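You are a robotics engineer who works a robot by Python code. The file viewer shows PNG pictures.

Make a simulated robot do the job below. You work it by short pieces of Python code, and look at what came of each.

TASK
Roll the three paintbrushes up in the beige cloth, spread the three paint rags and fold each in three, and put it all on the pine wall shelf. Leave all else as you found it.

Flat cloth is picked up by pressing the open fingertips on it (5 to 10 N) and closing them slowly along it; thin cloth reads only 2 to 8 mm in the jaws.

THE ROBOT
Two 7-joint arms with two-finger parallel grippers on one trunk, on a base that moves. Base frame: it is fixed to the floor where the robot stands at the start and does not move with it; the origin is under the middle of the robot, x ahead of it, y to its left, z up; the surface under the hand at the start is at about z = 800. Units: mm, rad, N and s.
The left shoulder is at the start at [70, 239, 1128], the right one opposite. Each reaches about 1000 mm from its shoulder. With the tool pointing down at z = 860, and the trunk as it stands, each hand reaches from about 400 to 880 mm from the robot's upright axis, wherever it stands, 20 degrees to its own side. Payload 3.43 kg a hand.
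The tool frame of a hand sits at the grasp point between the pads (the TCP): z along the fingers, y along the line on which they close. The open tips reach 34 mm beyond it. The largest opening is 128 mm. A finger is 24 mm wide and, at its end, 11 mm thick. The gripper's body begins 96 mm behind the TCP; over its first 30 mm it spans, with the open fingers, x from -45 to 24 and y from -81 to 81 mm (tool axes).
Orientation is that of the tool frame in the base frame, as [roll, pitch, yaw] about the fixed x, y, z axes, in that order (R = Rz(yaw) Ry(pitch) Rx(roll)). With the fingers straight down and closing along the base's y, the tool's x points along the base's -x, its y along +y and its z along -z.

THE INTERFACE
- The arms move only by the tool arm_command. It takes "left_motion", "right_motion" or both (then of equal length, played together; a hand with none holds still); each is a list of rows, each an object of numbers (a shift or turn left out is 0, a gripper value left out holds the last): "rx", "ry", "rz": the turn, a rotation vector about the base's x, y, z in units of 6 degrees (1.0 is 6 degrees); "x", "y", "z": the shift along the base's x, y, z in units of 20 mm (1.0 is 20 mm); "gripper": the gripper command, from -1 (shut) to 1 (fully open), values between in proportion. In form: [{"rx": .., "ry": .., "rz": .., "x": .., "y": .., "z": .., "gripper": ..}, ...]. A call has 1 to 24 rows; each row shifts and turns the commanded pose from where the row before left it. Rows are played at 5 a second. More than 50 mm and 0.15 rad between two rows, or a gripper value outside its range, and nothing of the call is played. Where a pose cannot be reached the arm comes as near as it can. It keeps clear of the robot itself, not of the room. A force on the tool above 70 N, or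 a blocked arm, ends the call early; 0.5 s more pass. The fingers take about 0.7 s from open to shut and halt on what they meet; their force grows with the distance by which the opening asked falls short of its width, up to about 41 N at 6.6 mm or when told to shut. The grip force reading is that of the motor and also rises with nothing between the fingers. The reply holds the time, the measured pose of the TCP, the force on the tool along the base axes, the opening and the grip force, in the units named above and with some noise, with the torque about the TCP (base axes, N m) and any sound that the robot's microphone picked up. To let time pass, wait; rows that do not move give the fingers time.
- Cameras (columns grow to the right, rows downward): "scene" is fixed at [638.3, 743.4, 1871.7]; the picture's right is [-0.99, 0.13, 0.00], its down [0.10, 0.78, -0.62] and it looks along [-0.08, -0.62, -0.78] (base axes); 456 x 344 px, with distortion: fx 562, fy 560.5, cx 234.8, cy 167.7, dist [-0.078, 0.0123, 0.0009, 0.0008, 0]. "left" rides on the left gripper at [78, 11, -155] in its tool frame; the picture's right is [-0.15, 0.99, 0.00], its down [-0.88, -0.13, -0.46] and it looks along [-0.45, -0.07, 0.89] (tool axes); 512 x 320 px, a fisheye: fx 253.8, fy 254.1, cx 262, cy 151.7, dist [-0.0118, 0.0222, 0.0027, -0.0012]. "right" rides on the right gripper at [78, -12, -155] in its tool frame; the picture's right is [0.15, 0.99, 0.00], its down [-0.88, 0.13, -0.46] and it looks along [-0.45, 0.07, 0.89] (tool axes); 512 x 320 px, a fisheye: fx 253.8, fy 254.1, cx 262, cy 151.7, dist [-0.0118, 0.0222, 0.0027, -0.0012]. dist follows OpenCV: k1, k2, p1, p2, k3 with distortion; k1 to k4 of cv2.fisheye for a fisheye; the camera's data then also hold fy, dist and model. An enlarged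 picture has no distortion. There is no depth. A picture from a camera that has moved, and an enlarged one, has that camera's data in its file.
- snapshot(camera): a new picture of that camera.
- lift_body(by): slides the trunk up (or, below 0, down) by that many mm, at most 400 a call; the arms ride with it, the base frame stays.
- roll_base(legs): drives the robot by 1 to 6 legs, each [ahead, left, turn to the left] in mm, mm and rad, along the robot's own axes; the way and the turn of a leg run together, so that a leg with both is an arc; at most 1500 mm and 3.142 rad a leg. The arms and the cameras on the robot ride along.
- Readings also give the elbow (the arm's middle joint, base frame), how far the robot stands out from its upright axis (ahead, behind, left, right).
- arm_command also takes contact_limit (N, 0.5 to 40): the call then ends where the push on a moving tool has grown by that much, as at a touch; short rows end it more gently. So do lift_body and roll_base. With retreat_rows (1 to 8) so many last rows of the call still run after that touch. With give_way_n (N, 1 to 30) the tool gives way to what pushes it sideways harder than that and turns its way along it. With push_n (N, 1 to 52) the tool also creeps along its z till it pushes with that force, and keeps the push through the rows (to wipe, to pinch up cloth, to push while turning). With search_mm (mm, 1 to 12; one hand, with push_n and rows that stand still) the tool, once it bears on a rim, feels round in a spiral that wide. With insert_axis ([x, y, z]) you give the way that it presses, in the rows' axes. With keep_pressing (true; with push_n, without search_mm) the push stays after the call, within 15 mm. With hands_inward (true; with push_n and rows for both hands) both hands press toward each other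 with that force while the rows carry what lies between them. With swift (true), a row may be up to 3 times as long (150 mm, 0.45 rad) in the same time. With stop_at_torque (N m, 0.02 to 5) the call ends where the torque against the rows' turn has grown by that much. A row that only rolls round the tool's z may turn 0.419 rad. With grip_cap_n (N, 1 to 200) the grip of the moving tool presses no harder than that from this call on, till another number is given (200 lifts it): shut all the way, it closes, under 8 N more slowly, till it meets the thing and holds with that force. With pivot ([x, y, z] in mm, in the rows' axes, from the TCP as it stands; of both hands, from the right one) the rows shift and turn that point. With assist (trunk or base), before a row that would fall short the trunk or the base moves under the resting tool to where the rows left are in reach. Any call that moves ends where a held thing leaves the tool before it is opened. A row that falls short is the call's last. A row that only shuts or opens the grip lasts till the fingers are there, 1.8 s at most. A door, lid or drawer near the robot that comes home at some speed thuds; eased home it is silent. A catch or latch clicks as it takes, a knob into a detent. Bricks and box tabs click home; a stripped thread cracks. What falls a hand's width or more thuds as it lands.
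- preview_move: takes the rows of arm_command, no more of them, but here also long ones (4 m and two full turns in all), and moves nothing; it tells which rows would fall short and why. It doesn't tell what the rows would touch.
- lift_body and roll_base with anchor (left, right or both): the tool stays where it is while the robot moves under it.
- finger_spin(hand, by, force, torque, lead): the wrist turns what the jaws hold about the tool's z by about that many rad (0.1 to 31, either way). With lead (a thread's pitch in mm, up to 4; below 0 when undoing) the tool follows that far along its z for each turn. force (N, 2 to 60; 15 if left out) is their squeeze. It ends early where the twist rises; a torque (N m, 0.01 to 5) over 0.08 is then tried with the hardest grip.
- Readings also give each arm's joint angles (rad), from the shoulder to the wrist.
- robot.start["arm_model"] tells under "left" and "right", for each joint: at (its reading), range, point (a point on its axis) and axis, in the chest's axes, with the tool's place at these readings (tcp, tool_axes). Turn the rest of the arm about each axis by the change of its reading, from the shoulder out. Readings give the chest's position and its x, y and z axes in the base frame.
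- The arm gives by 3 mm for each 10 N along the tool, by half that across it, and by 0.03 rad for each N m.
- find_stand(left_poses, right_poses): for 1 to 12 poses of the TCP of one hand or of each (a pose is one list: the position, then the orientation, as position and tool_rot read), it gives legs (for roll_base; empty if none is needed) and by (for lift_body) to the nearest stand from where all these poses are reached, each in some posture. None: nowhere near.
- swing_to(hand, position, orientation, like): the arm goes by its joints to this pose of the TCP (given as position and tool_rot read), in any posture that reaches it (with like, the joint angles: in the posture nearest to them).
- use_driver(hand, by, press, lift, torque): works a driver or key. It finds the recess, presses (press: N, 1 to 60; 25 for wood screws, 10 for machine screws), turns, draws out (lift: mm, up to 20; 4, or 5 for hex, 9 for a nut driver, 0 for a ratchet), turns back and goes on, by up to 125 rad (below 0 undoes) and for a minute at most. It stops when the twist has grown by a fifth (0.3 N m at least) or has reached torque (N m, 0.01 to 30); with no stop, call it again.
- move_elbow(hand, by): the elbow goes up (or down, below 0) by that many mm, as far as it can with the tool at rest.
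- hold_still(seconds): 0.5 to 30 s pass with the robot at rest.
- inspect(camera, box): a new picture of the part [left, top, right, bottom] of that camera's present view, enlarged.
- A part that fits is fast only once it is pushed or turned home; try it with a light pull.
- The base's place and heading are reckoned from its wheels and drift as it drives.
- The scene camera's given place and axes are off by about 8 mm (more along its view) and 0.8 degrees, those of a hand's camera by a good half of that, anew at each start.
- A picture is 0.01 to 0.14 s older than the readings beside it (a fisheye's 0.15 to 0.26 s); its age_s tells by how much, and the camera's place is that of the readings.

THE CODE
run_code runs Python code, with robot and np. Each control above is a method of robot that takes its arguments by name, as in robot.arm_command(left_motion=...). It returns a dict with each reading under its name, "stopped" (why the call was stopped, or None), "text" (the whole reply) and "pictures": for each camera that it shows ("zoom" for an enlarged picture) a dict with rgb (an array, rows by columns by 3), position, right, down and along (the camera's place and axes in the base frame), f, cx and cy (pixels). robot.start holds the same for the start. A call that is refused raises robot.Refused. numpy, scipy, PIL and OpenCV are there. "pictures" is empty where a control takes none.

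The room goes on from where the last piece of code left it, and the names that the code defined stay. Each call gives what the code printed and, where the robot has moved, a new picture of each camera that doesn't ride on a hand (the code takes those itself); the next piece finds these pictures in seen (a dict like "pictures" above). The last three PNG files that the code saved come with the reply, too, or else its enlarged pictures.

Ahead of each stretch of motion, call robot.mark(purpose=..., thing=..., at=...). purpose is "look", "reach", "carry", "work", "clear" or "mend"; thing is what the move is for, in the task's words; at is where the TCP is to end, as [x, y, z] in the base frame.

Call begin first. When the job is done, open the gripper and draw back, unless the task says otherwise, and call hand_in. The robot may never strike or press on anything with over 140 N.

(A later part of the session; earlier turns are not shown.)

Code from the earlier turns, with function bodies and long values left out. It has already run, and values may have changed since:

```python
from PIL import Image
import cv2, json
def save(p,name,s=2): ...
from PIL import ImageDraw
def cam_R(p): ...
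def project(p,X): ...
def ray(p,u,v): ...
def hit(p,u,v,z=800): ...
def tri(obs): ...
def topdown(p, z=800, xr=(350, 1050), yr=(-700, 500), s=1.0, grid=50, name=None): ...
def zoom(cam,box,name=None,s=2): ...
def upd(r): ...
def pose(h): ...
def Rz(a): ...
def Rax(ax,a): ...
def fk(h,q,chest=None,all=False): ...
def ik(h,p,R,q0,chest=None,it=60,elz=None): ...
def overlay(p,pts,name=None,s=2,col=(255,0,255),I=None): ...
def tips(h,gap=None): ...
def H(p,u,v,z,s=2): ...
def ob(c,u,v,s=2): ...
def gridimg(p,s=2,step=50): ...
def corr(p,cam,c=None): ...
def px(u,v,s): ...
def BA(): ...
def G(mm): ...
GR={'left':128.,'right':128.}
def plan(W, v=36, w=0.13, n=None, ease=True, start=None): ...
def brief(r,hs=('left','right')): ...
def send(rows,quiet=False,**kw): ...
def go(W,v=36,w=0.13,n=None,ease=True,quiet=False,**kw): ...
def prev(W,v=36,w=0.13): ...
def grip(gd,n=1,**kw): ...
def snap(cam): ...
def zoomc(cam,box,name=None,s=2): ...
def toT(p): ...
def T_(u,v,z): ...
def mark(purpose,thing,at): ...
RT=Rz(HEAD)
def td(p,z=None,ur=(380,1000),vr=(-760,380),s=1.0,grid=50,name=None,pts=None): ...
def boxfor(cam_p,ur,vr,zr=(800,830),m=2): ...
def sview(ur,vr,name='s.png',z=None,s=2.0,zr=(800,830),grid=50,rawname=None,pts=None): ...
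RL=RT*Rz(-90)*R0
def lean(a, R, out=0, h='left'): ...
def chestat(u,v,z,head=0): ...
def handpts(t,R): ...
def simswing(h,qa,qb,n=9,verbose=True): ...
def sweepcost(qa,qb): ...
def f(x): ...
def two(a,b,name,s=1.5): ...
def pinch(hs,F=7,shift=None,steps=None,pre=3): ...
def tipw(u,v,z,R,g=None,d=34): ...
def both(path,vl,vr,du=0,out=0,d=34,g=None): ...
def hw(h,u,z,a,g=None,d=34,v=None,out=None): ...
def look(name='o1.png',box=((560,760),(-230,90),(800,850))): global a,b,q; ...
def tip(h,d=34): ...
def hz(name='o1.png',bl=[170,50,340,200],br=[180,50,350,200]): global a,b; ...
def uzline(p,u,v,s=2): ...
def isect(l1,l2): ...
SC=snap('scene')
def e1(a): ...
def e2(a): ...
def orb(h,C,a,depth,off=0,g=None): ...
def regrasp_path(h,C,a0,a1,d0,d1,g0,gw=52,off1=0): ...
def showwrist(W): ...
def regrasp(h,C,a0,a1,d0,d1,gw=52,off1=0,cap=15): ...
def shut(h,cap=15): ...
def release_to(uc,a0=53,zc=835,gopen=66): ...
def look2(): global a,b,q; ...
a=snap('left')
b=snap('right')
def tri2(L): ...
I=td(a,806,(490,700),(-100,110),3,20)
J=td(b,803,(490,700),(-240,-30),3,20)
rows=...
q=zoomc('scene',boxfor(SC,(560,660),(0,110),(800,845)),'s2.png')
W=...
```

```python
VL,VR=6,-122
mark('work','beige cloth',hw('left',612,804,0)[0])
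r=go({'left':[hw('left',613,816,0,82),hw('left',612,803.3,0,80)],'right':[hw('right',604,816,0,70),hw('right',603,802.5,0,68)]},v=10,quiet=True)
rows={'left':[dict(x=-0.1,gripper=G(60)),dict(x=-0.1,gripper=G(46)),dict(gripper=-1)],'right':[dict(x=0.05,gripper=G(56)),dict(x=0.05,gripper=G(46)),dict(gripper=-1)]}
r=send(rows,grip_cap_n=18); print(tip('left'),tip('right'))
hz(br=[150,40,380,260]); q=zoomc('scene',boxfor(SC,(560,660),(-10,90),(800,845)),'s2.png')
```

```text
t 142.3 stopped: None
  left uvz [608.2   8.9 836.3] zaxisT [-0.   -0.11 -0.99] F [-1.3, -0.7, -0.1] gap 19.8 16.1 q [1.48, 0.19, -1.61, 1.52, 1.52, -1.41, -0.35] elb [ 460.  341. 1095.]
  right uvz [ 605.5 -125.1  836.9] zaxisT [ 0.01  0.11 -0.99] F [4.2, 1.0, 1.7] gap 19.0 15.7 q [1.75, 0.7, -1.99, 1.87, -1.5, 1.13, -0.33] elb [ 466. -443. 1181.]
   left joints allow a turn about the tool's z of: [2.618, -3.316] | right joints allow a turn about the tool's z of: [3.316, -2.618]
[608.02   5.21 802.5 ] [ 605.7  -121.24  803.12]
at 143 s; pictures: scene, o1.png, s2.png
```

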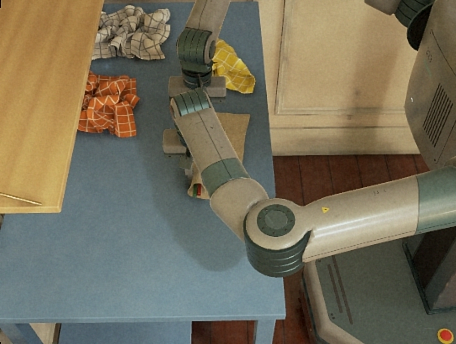

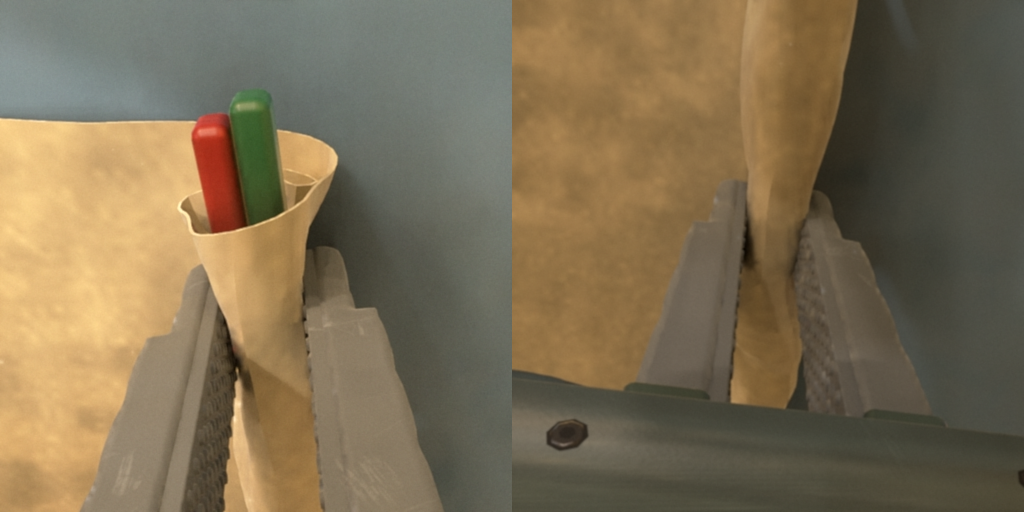

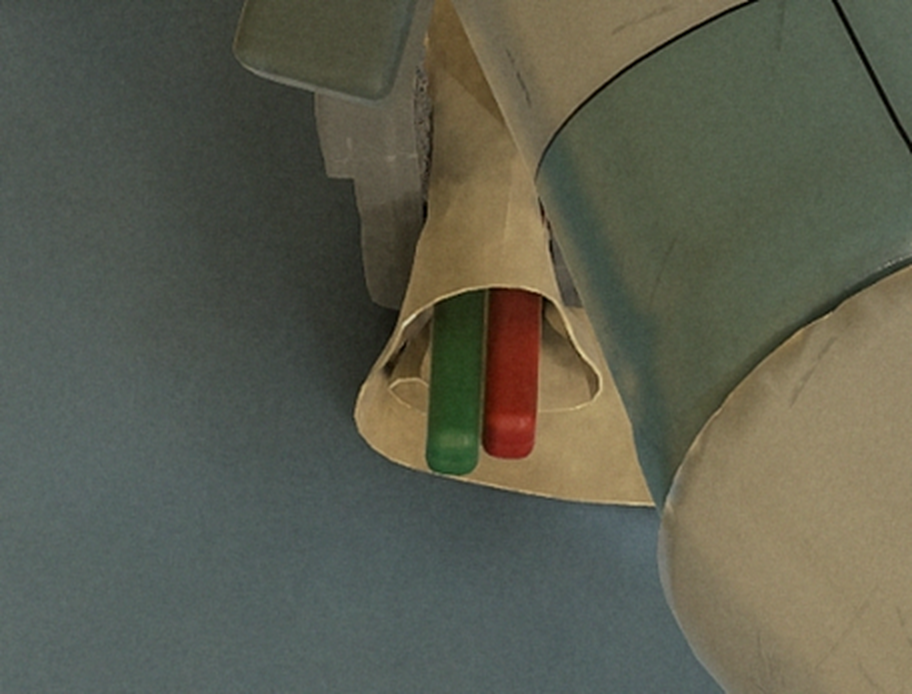

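```python
path=[(607,813,12),(607,821,25),(606,827,38),(605,830,49)]
W={'left':[hw('left',u+1,z,a_) for u,z,a_ in path],'right':[hw('right',u-1,z-0.3,a_) for u,z,a_ in path]}
r=go(W,v=16,w=0.13)
look(box=((540,680),(-230,90),(800,850)))
q=zoomc('scene',boxfor(SC,(560,660),(-10,90),(800,855)),'s2.png')
```

```text
t 147.5 stopped: None
  left uvz [580.2   9.9 851.9] zaxisT [ 0.75 -0.1  -0.65] F [-3.1, -1.3, -5.6] gap 19.5 15.5 q [1.48, 0.22, -1.87, 2.14, 0.47, -1.53, 0.34] elb [ 455.  358. 1088.]
  right uvz [ 578.2 -125.9  851.1] zaxisT [ 0.75  0.1  -0.65] F [-0.4, 0.2, 0.6] gap 19.0 14.1 q [1.63, 0.73, -2.12, 2.44, -2.8, 1.47, 0.47] elb [ 463. -454. 1137.]
   left joints allow a turn about the tool's z of: [4.189, -3.84] | right joints allow a turn about the tool's z of: [3.142, -3.84]
at 149 s; pictures: scene, o1.png, s1.png, s2.png
```

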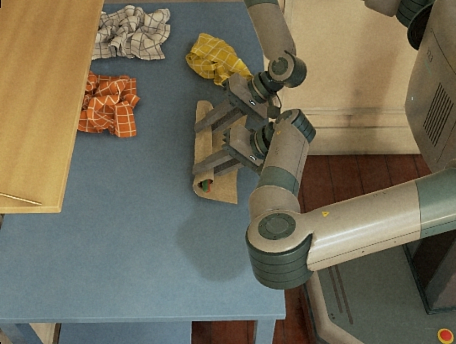

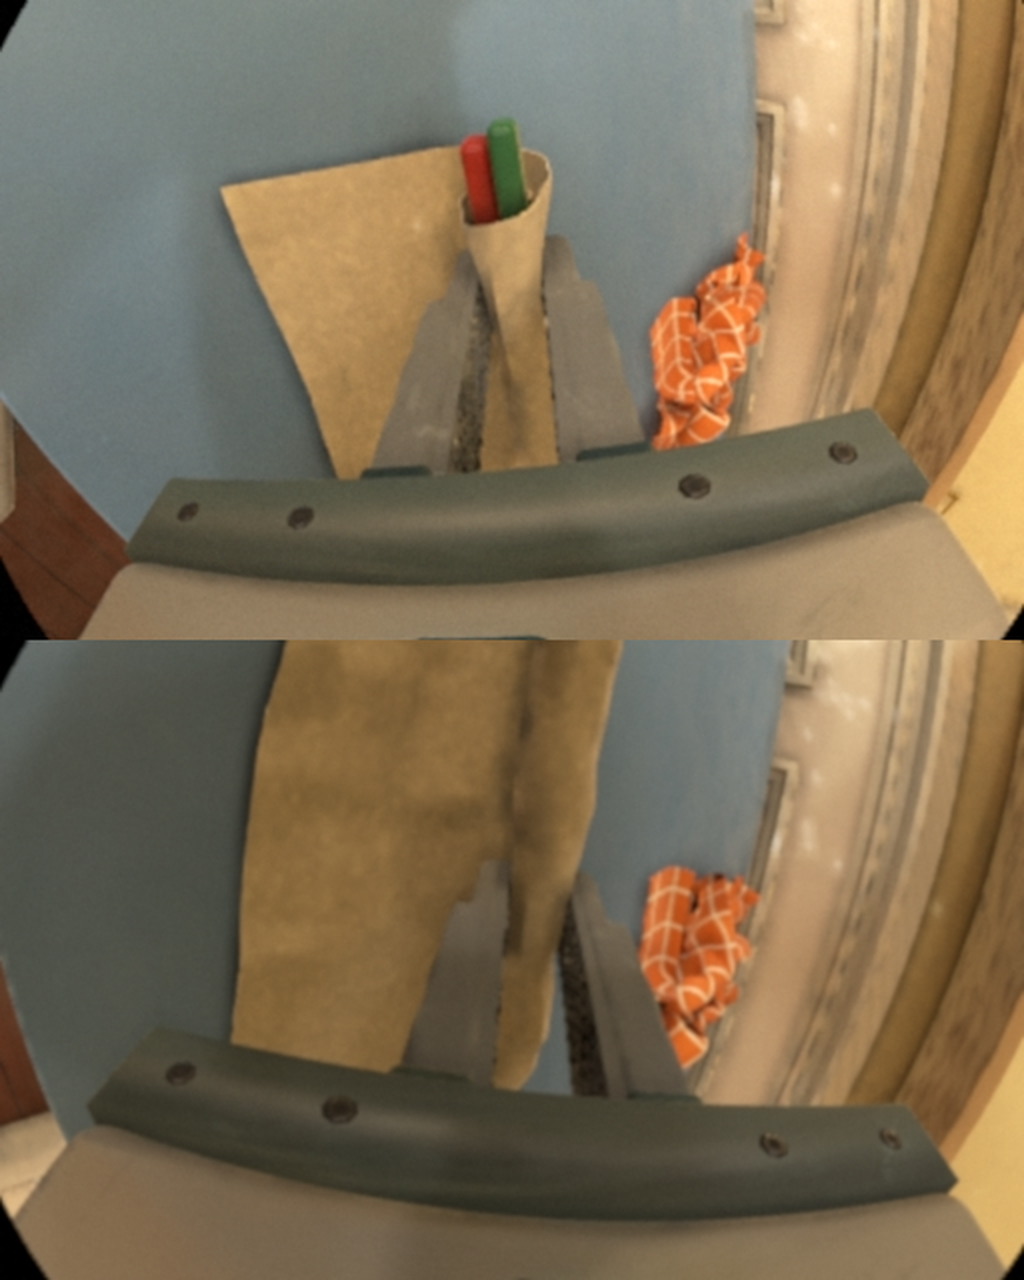

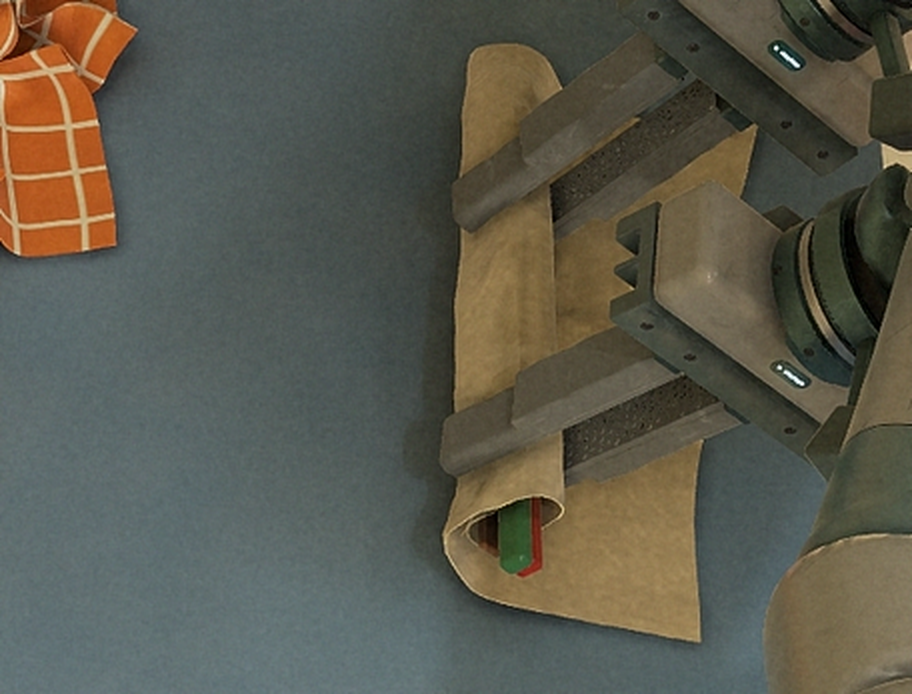

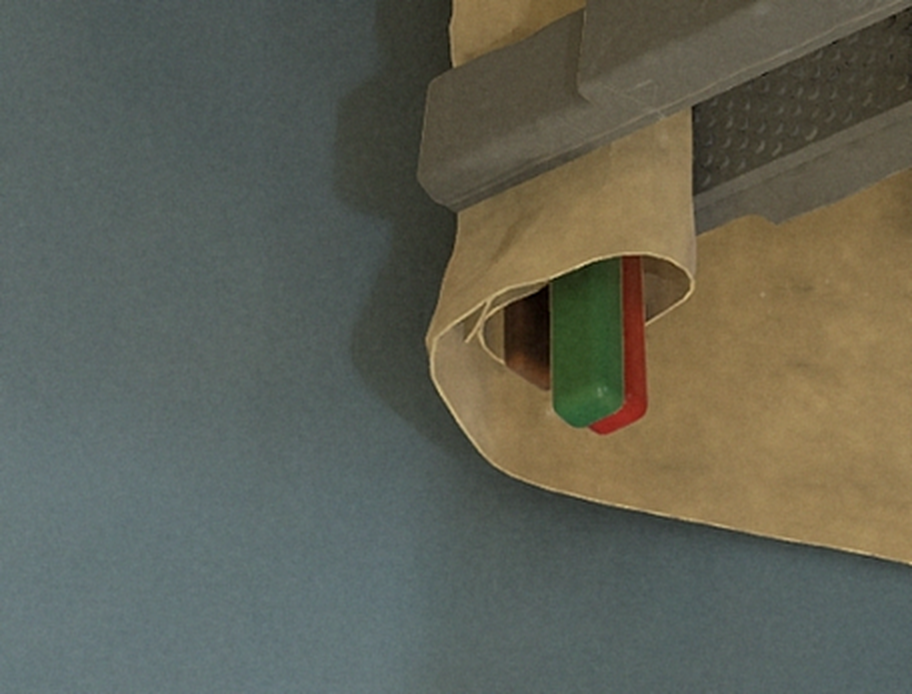

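```python
r=send({'left':[dict(gripper=-1)]},grip_cap_n=30,quiet=True)
OUTS={'left':6,'right':14}; VS={'left':6,'right':-92}
def hw(h,u,z,a,g=None,d=34,v=None,out=None):
    return tipw(u,VS[h] if v is None else v,z,lean(a,RL,OUTS[h] if out is None else out,h),g,d)
def orb(h,C,a,depth,off=0,g=None,v=None,out=None):
    p=np.array(C)-depth*e1(a)+off*e2(a); return hw(h,p[0],p[1],a,g,v=v,out=out)
C=np.array([605,830])+15*e1(49); print(C)
h='right'; GR[h]=27
W={h:[orb(h,C,48,11,4,34,-122,6),orb(h,C,44,-12,2,50,-120,7),orb(h,C,10,-22,0,60,-106,11),orb(h,C,-26,-14,0,60)]}
showwrist(W)
rows,_=plan(W,v=18,w=0.135); rows[h]=[dict(gripper=G(27))]+rows[h]
r=send(rows); brief(r,['left'])
look(box=((540,680),(-230,90),(800,850)))
```

```text
[593.68 839.84]
right [[404.0, -150.0, 1016.0], [399.0, -153.0, 1044.0], [543.0, -158.0, 1124.0], [716.0, -158.0, 1090.0]]
t 155.3 stopped: None
  right uvz [ 613.6 -101.2  883.1] zaxisT [-0.43  0.24 -0.87] F [1.1, -1.1, 1.6] gap 59.8 0.1 q [1.7, 0.6, -1.9, 1.46, -0.92, 1.41, -0.7] elb [ 488. -403. 1170.]
   right joints allow a turn about the tool's z of: [4.014, -2.443]
t 155.3 stopped: None
  left uvz [580.3   9.7 852.3] zaxisT [ 0.75 -0.11 -0.65] F [-2.2, -1.6, -2.9] gap 18.7 23.6 q [1.48, 0.23, -1.87, 2.14, 0.46, -1.53, 0.34] elb [ 455.  358. 1088.]
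   right joints allow a turn about the tool's z of: [4.014, -2.443]
at 156 s; pictures: scene, o1.png, s1.png
```

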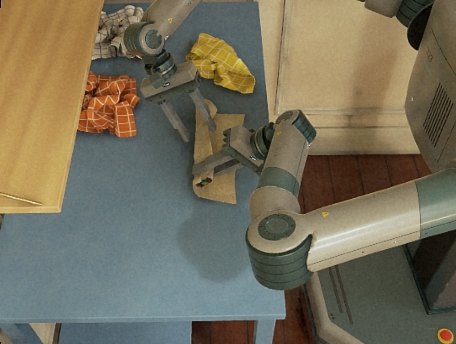

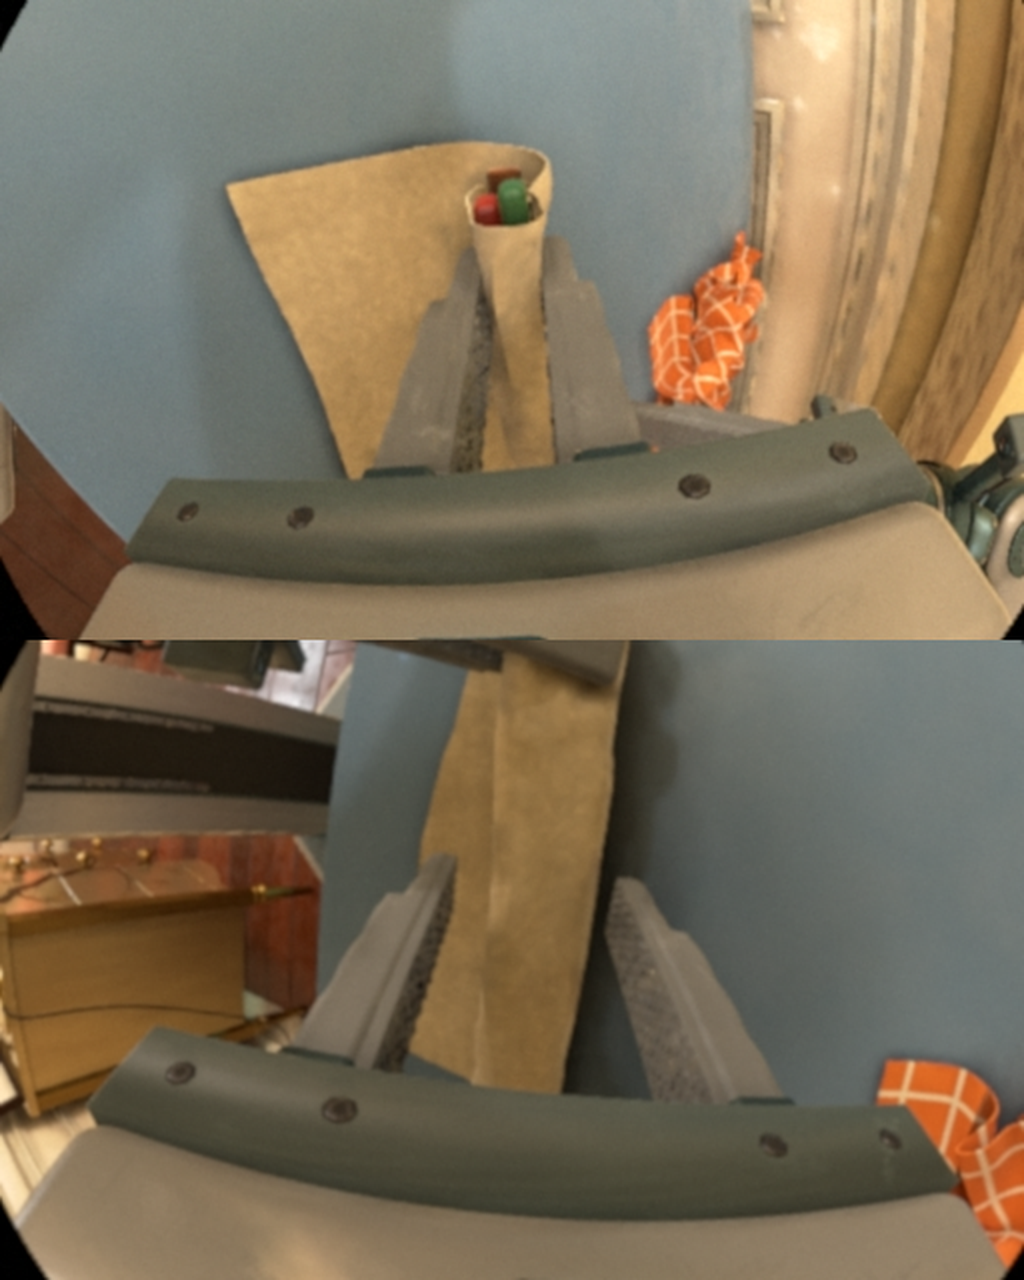

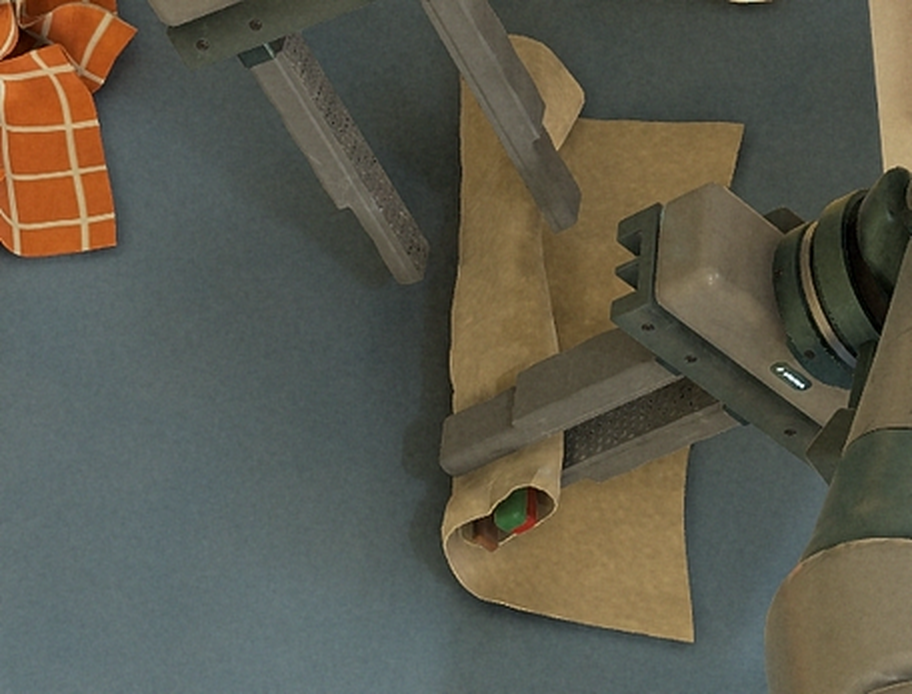

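```python
def planept(p,u,v,V,s=2):
    d=toT(ray(p,*px(u,v,s))); c=toT(p['position']); return c+d*(V-c[1])/d[1]
def secview(pics,V,ur,zr,name,s=6):
    us=np.arange(ur[1],ur[0],-1/s); zs_=np.arange(zr[1],zr[0],-1/s); Z,U=np.meshgrid(zs_,us,indexing='ij')
    X=RT.apply(np.stack([U,np.full_like(U,V),Z],-1).reshape(-1,3)).reshape(U.shape+(3,)); out=[]
    for p in pics:
        uv=project(p,X).astype(np.float32); I=Image.fromarray(cv2.remap(p['rgb'],uv[...,0],uv[...,1],cv2.INTER_CUBIC)); D=ImageDraw.Draw(I,'RGBA')
        for x in range(int(np.ceil(ur[0]/10)*10),int(ur[1])+1,10): c=(ur[1]-x)*s; D.line([(c,0),(c,I.height)],fill=(255,255,255,50)); D.text((c+1,1),str(x),fill=(0,255,255,255))
        for z in range(int(np.ceil(zr[0]/10)*10),int(zr[1])+1,10): r_=(zr[1]-z)*s; D.line([(0,r_),(I.width,r_)],fill=(255,255,255,50)); D.text((1,r_+1),str(z),fill=(0,255,255,255))
        out.append(np.array(I))
    Image.fromarray(np.hstack(out)).save(name)
zb=zoomc('right',[190,0,350,200],'o3.png')
secview([q,zb],-92,(550,650),(795,880),'o2.png')
```

```text
at 158 s; pictures: o3.png, o2.png
```

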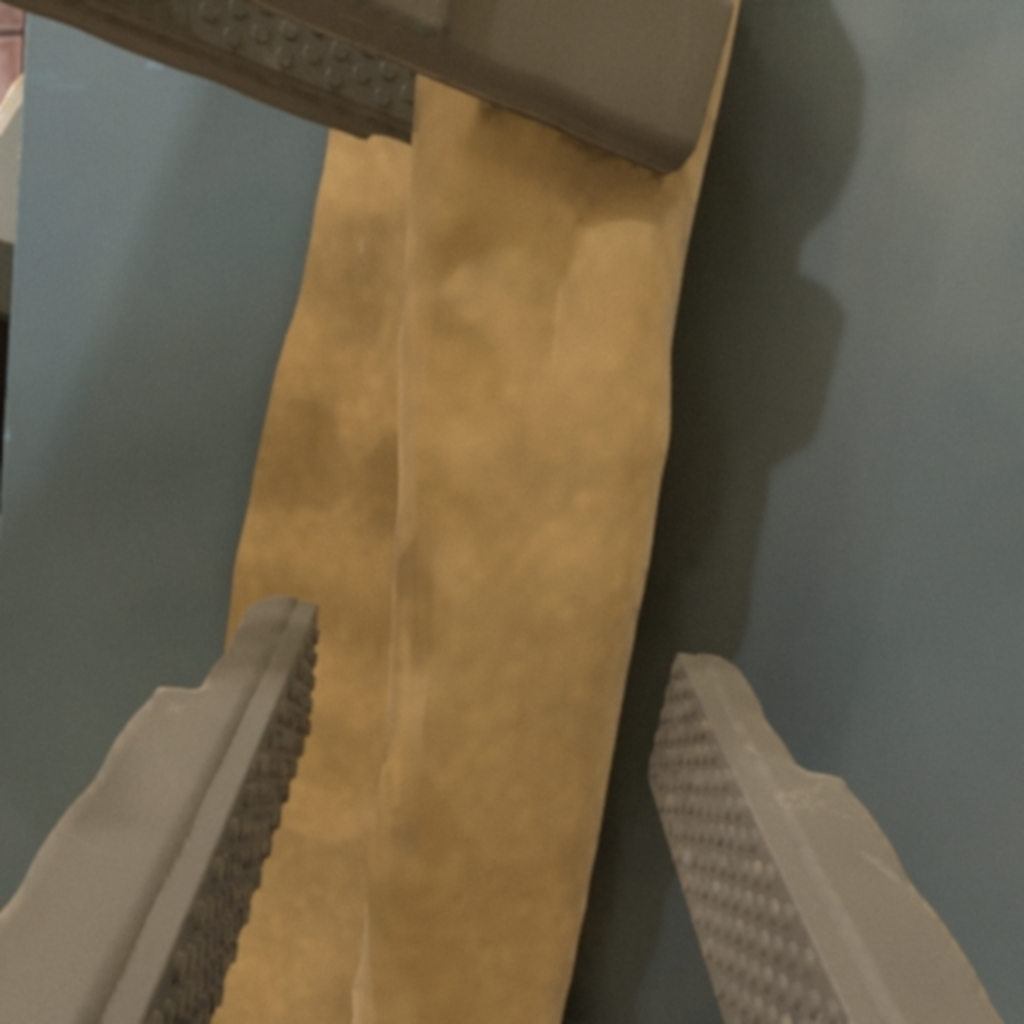

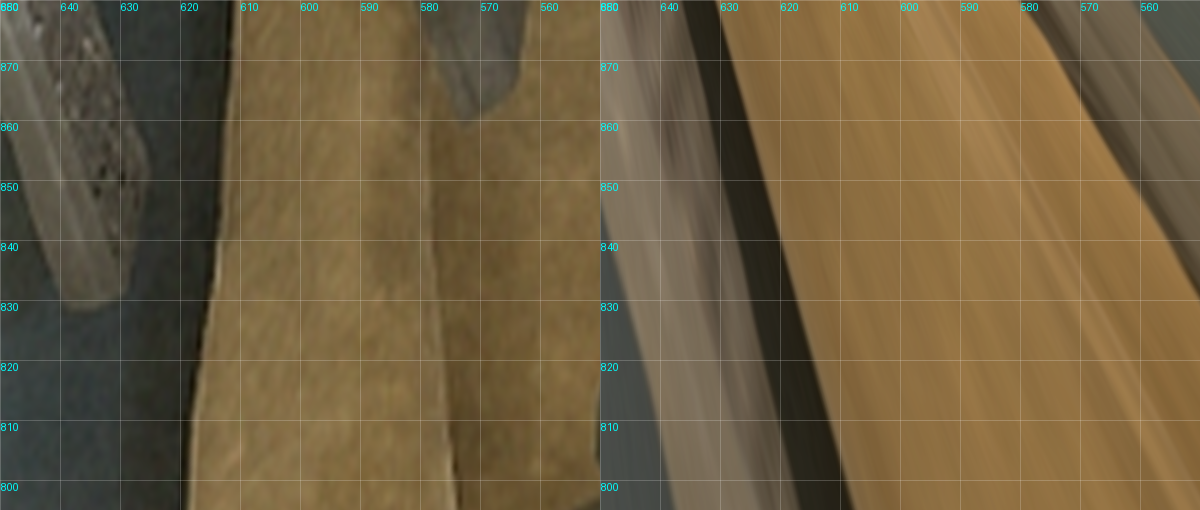

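```python
C=np.array([597,832.])
r=go({'right':[orb('right',C,-23,0,0,54),orb('right',C,-22,13,0,48)]},v=10,quiet=True)
r=shut('right',22); print(tip('right'))
hz(br=[150,0,380,230])
```

```text
t 164.4 stopped: None
  right uvz [ 604.3 -100.5  850.7] zaxisT [-0.36  0.24 -0.9 ] F [-1.6, -2.6, 4.2] gap 22.1 19.8 q [1.67, 0.62, -1.92, 1.54, -1.01, 1.3, -0.65] elb [ 484. -413. 1159.]
   right joints allow a turn about the tool's z of: [4.014, -2.443]
[591.94 -92.13 820.14]
at 165 s; pictures: scene, o1.png
```

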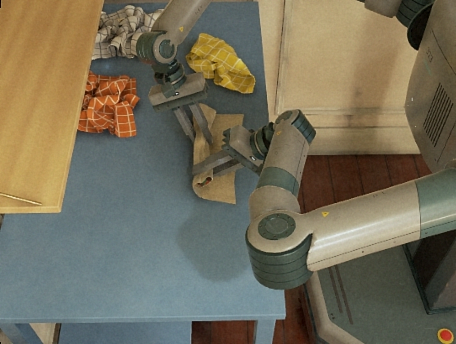

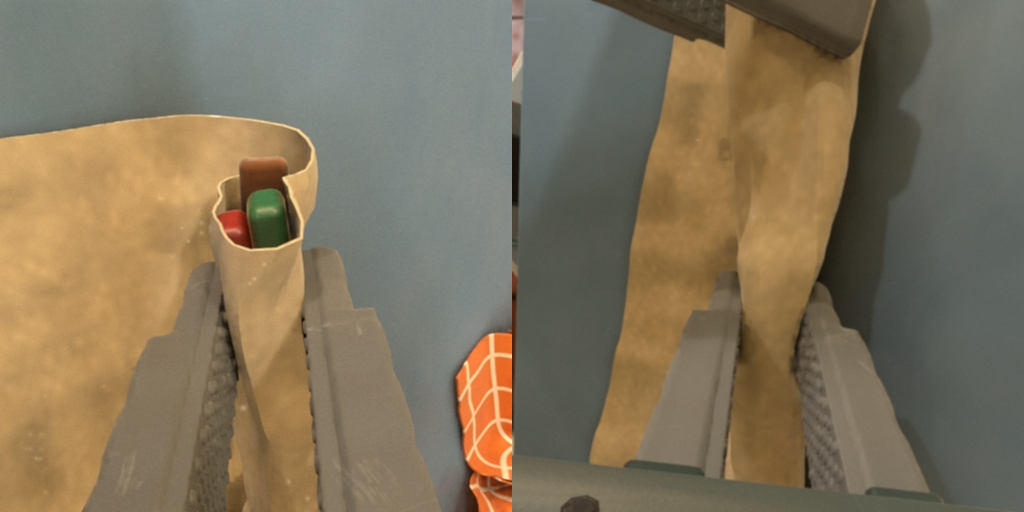

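```python
CL=np.array([593.7,839.8]); GR['left']=27
rows,_=plan({'left':[orb('left',CL,49,10,4,36),orb('left',CL,46,-18,3,50)]},v=16,w=0.135,n=3); rows['left']=[dict(gripper=G(27))]+rows['left']
r=send(rows,quiet=True)
OUTS['left']=8; VS['left']=2
C2=np.array([596,840.])
W={'left':[orb('left',C2,25,-26,0,56),orb('left',C2,0,-27,0,60),orb('left',C2,-27,-20,0,60)],
   'right':[orb('right',(597,835),2,13),orb('right',(596.5,838),25,13),orb('right',C2,48,13)]}
showwrist(W); prev(W)
r=go(W,v=18,w=0.13)
look(box=((540,680),(-230,90),(800,850)))
za=zoomc('left',[170,0,350,200],'o3.png')
```

```text
left [[471.0, 40.0, 1108.0], [596.0, 40.0, 1136.0], [727.0, 40.0, 1098.0]]
right [[588.0, -158.0, 1086.0], [490.0, -158.0, 1065.0], [410.0, -158.0, 1008.0]]
every row is in reach
t 172.1 stopped: None
  left uvz [620.7   6.6 888.6] zaxisT [-0.45 -0.14 -0.88] F [1.4, 0.4, 0.6] gap 59.8 0.0 q [1.49, 0.01, -1.51, 0.95, 1.92, -1.78, -0.66] elb [ 471.  267. 1102.]
  right uvz [ 580.6 -100.7  853.4] zaxisT [ 0.72  0.24 -0.65] F [-1.6, 0.5, 0.2] gap 15.9 19.5 q [1.6, 0.77, -2.07, 2.42, -2.84, 1.31, 0.42] elb [ 453. -470. 1127.]
   left joints allow a turn about the tool's z of: [2.269, -3.84] | right joints allow a turn about the tool's z of: [3.665, -3.491]
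at 172 s; pictures: scene, o1.png, s1.png, o3.png
```

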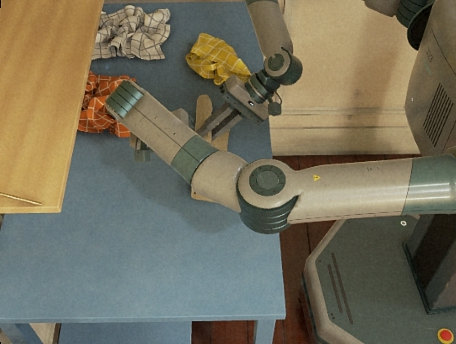

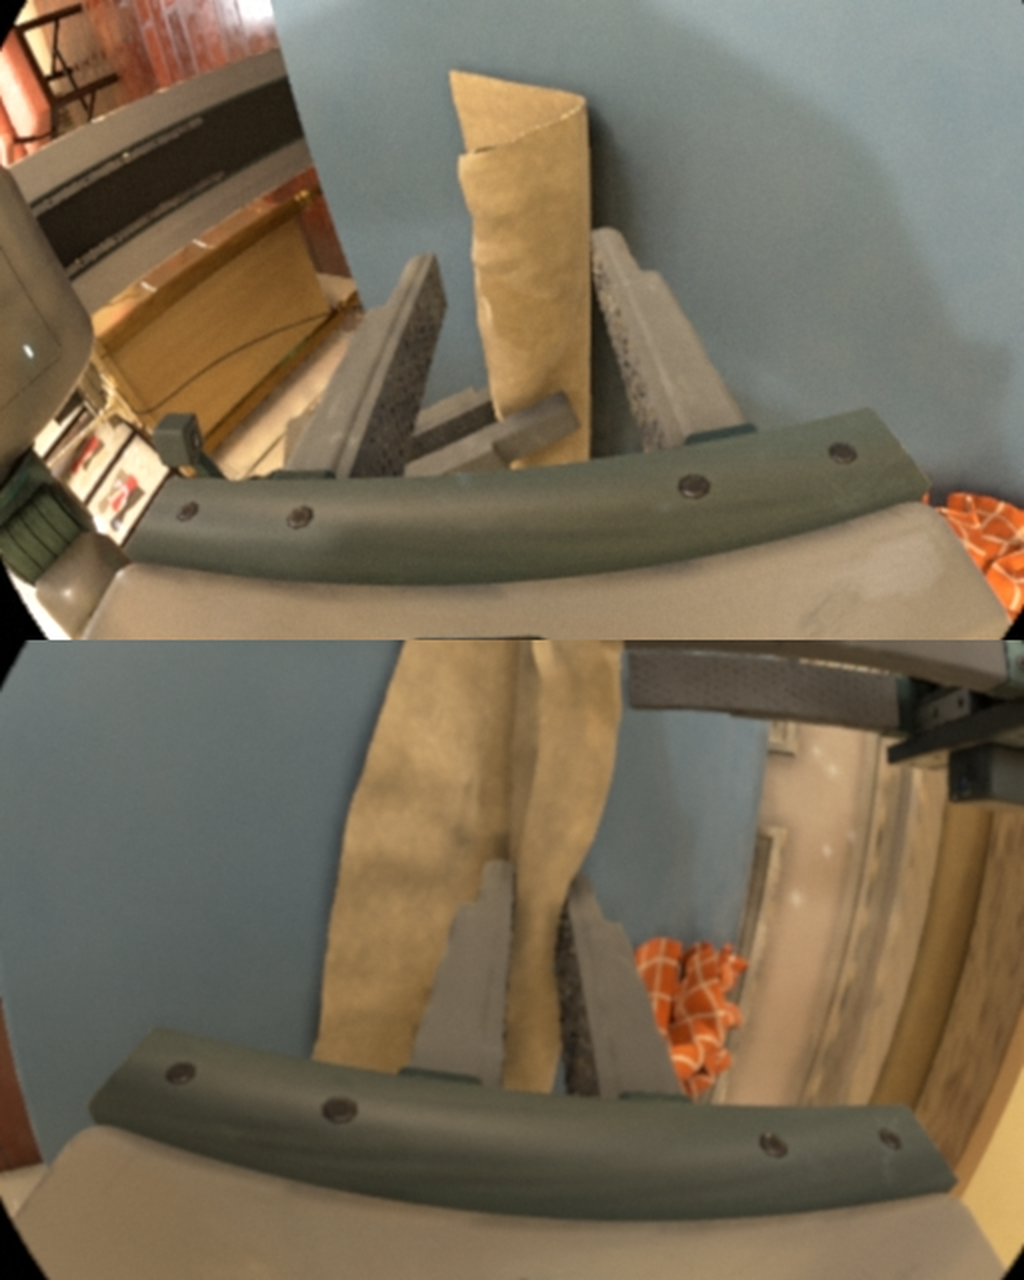

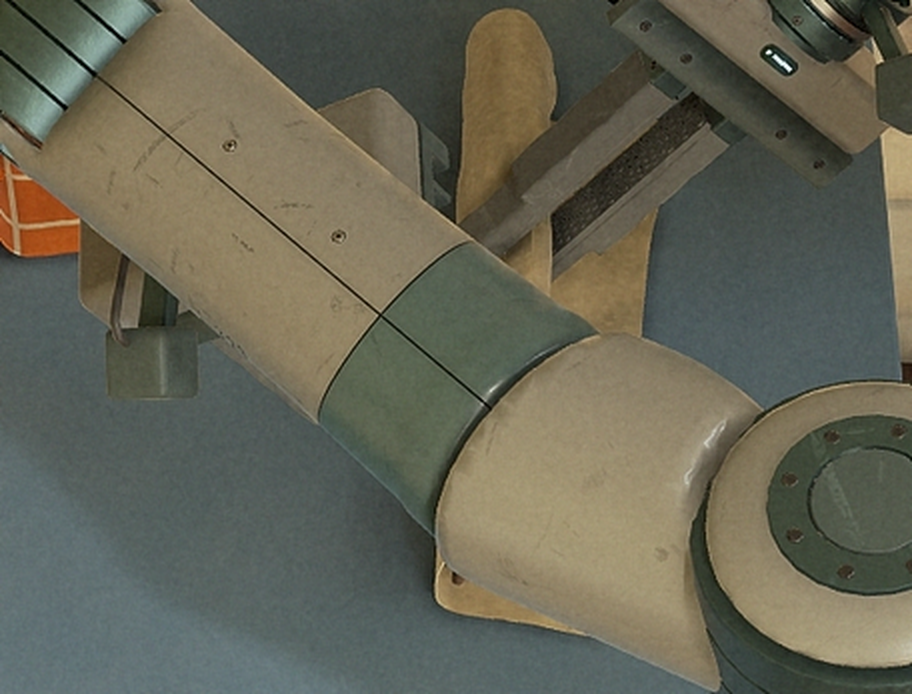

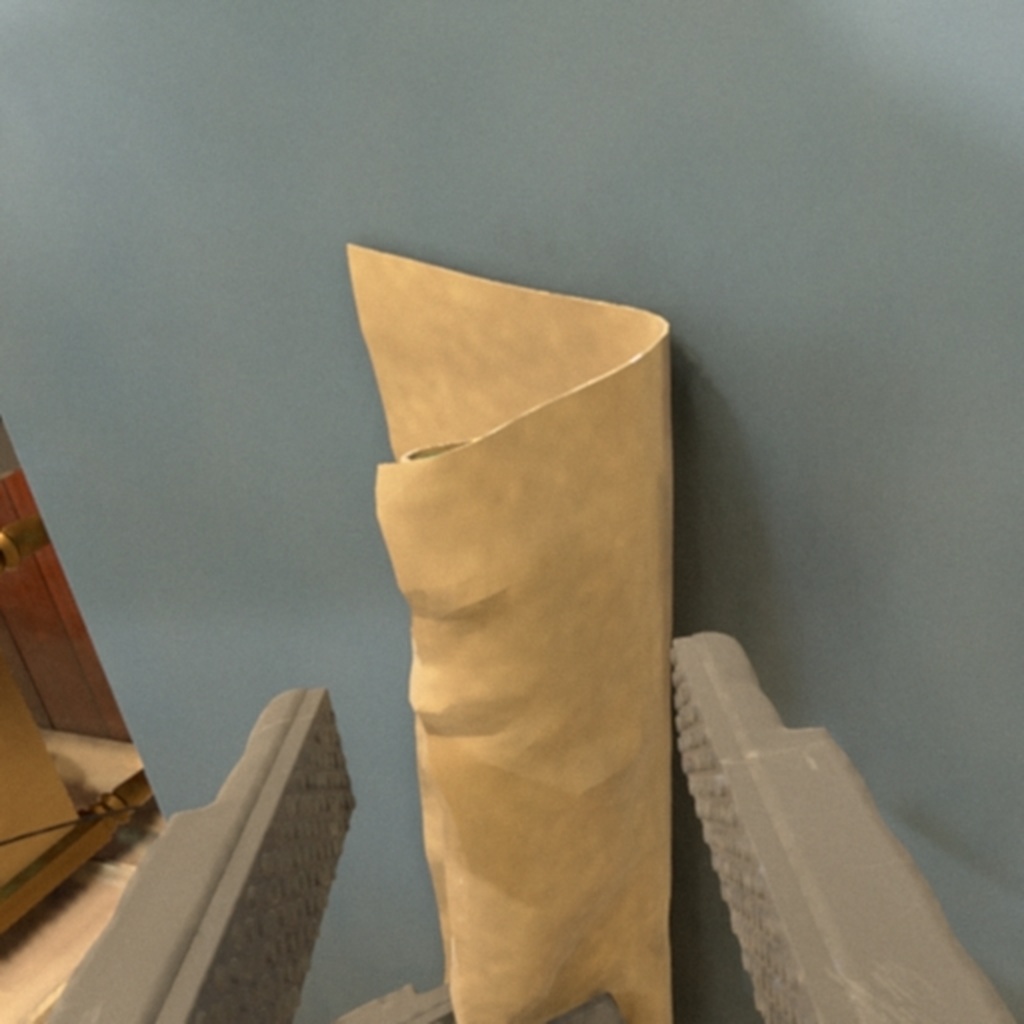

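```python
zb=zoomc('right',[170,0,350,180],'o3.png')
secview([za,zb],-25,(550,650),(795,880),'o2.png')
print(toT(H(za,348,244,802)),toT(H(za,668,325,806)), [toT(H(b,u,v-640,802)).round() for u,v in [(405,645),(347,820),(318,1050)]])
q=zoomc('scene',boxfor(SC,(540,650),(0,100),(800,855)),'s2.png')
```

```text
[553.4   72.47 802.  ] [621.63  55.83 806.  ] [array([551.,  -6., 802.]), array([538., -71., 802.]), array([ 530., -152.,  802.])]
at 172 s; pictures: o3.png, o2.png, s2.png
```

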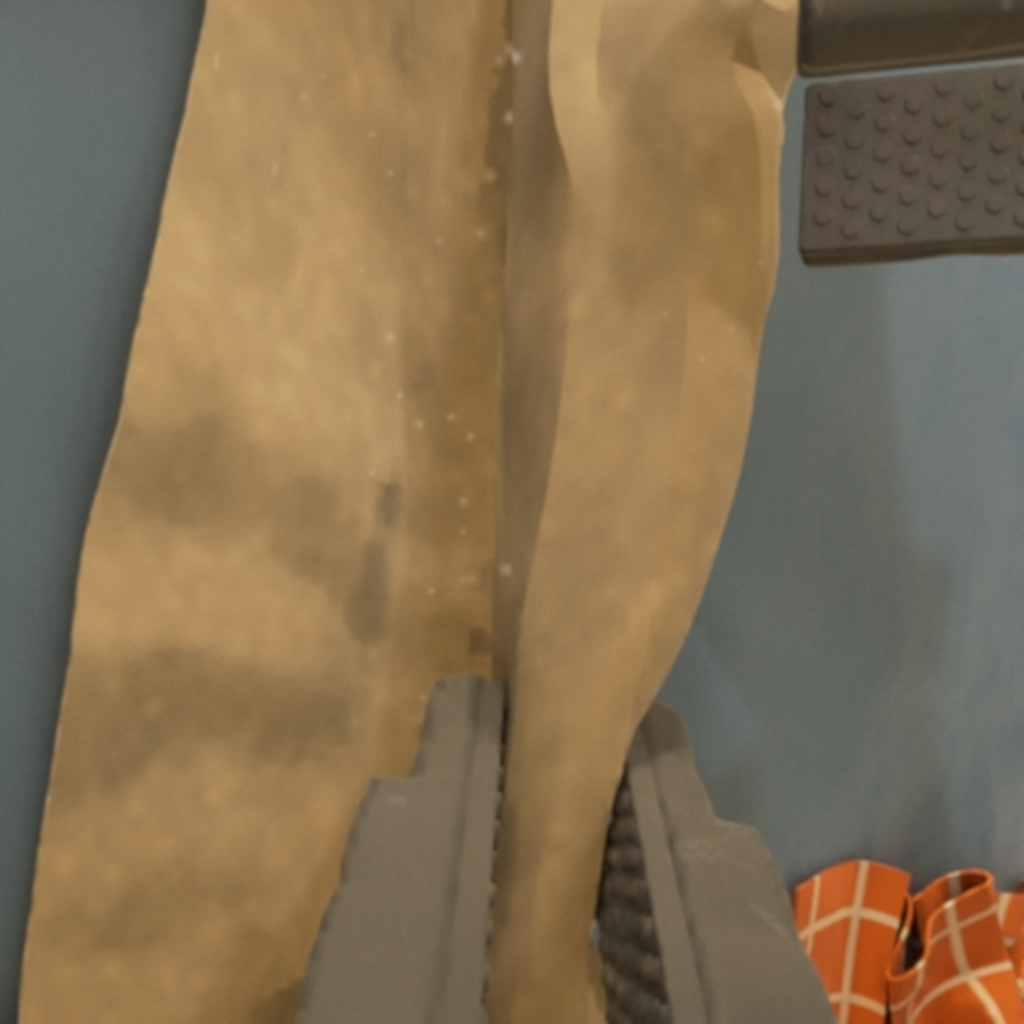

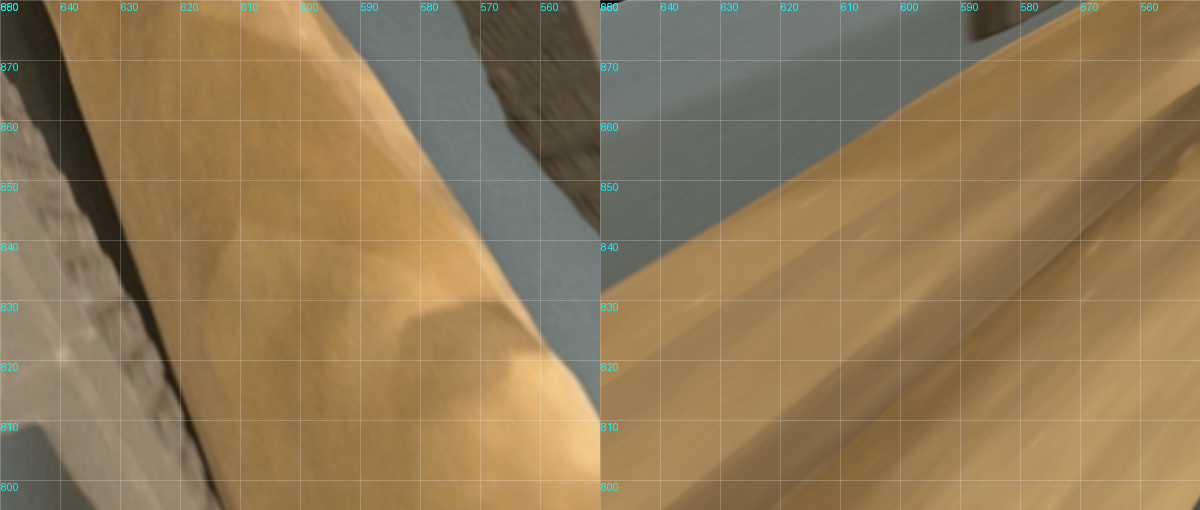

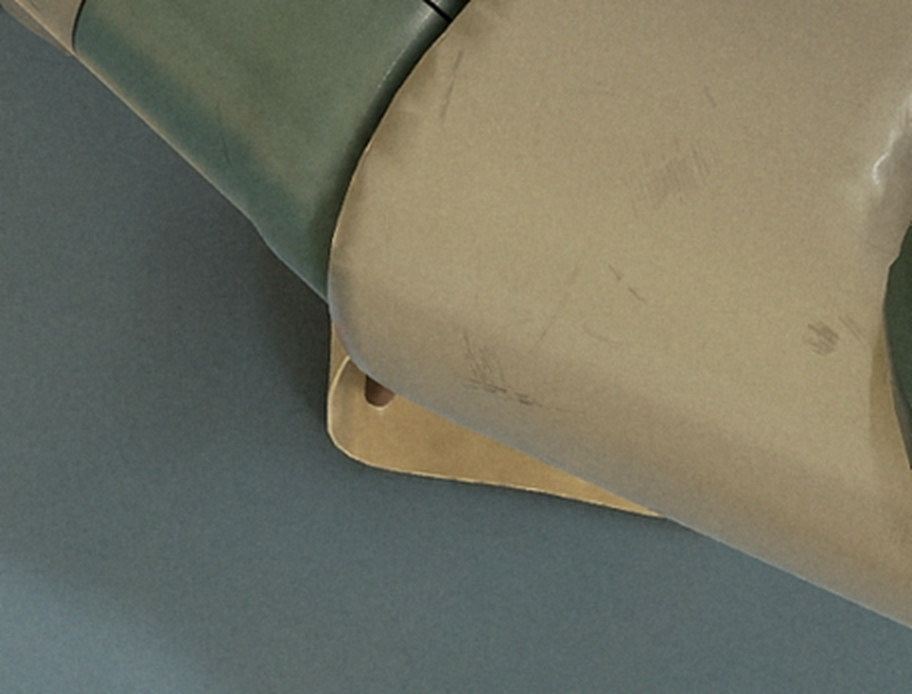

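```python
C=np.array([598.5,838.5]); VS['left']=-2
r=go({'left':[orb('left',C,-28,0,2,62),orb('left',C,-28,14,1,60)]},v=10,quiet=True)
r=shut('left',22); brief(r,['right']); print(tip('left'))
hz(br=[150,0,380,230])
```

```text
t 176.4 stopped: None
  left uvz [609.5   2.6 854.8] zaxisT [-0.46 -0.14 -0.88] F [5.0, 0.2, 0.5] gap 17.7 19.7 q [1.45, 0.02, -1.55, 0.98, 1.92, -1.72, -0.65] elb [ 469.  268. 1085.]
   left joints allow a turn about the tool's z of: [2.269, -3.84]
t 176.4 stopped: None
  right uvz [ 580.  -100.7  853.5] zaxisT [ 0.72  0.24 -0.65] F [-4.1, 0.6, 1.0] gap 14.6 20.2 q [1.6, 0.78, -2.07, 2.42, -2.84, 1.31, 0.42] elb [ 453. -470. 1127.]
   left joints allow a turn about the tool's z of: [2.269, -3.84]
[593.74  -2.13 825.03]
at 177 s; pictures: scene, o1.png
```

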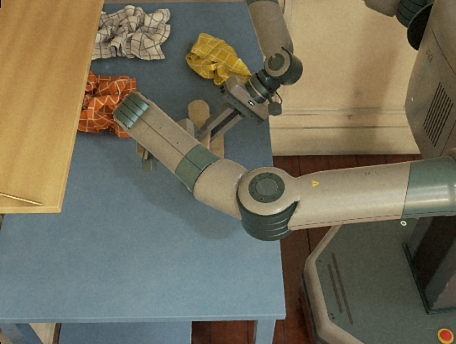

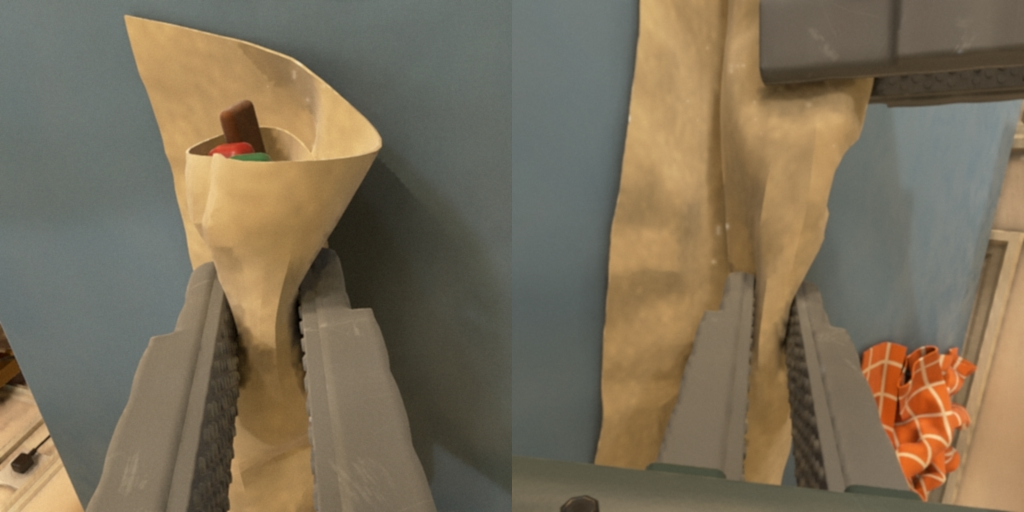

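```python
h='right'; GR[h]=23; VS[h]=-108; OUTS[h]=11
C2=np.array([596,840.]); CR=np.array([597,832.])
W={h:[orb(h,C2,47,9,4,32,-92,14),orb(h,C2,44,-14,2,50,-93,14),orb(h,C2,10,-24,0,60,-102,12),orb(h,CR,-21,-18,0,58)]}
rows,_=plan(W,v=18,w=0.135); rows[h]=[dict(gripper=G(23))]+rows[h]
r=send(rows); brief(r,['left'])
q=zoomc('scene',boxfor(SC,(540,680),(-250,90),(800,850)),'s1.png'); zb=zoomc('right',[150,0,380,230],'o3.png')
secview([q,zb],-108,(550,650),(795,880),'o2.png')
```

```text
t 182.6 stopped: None
  right uvz [ 616.9 -114.   880.1] zaxisT [-0.35  0.19 -0.91] F [0.6, -0.9, 1.2] gap 57.2 0.0 q [1.74, 0.61, -1.95, 1.52, -1.0, 1.36, -0.66] elb [ 484. -409. 1184.]
   right joints allow a turn about the tool's z of: [4.014, -2.443]
t 182.6 stopped: None
  left uvz [608.8   2.4 855.3] zaxisT [-0.47 -0.14 -0.87] F [2.3, 1.0, 0.4] gap 16.4 20.2 q [1.46, 0.02, -1.55, 0.99, 1.92, -1.73, -0.65] elb [ 469.  268. 1085.]
   right joints allow a turn about the tool's z of: [4.014, -2.443]
at 183 s; pictures: scene, s1.png, o3.png, o2.png
```

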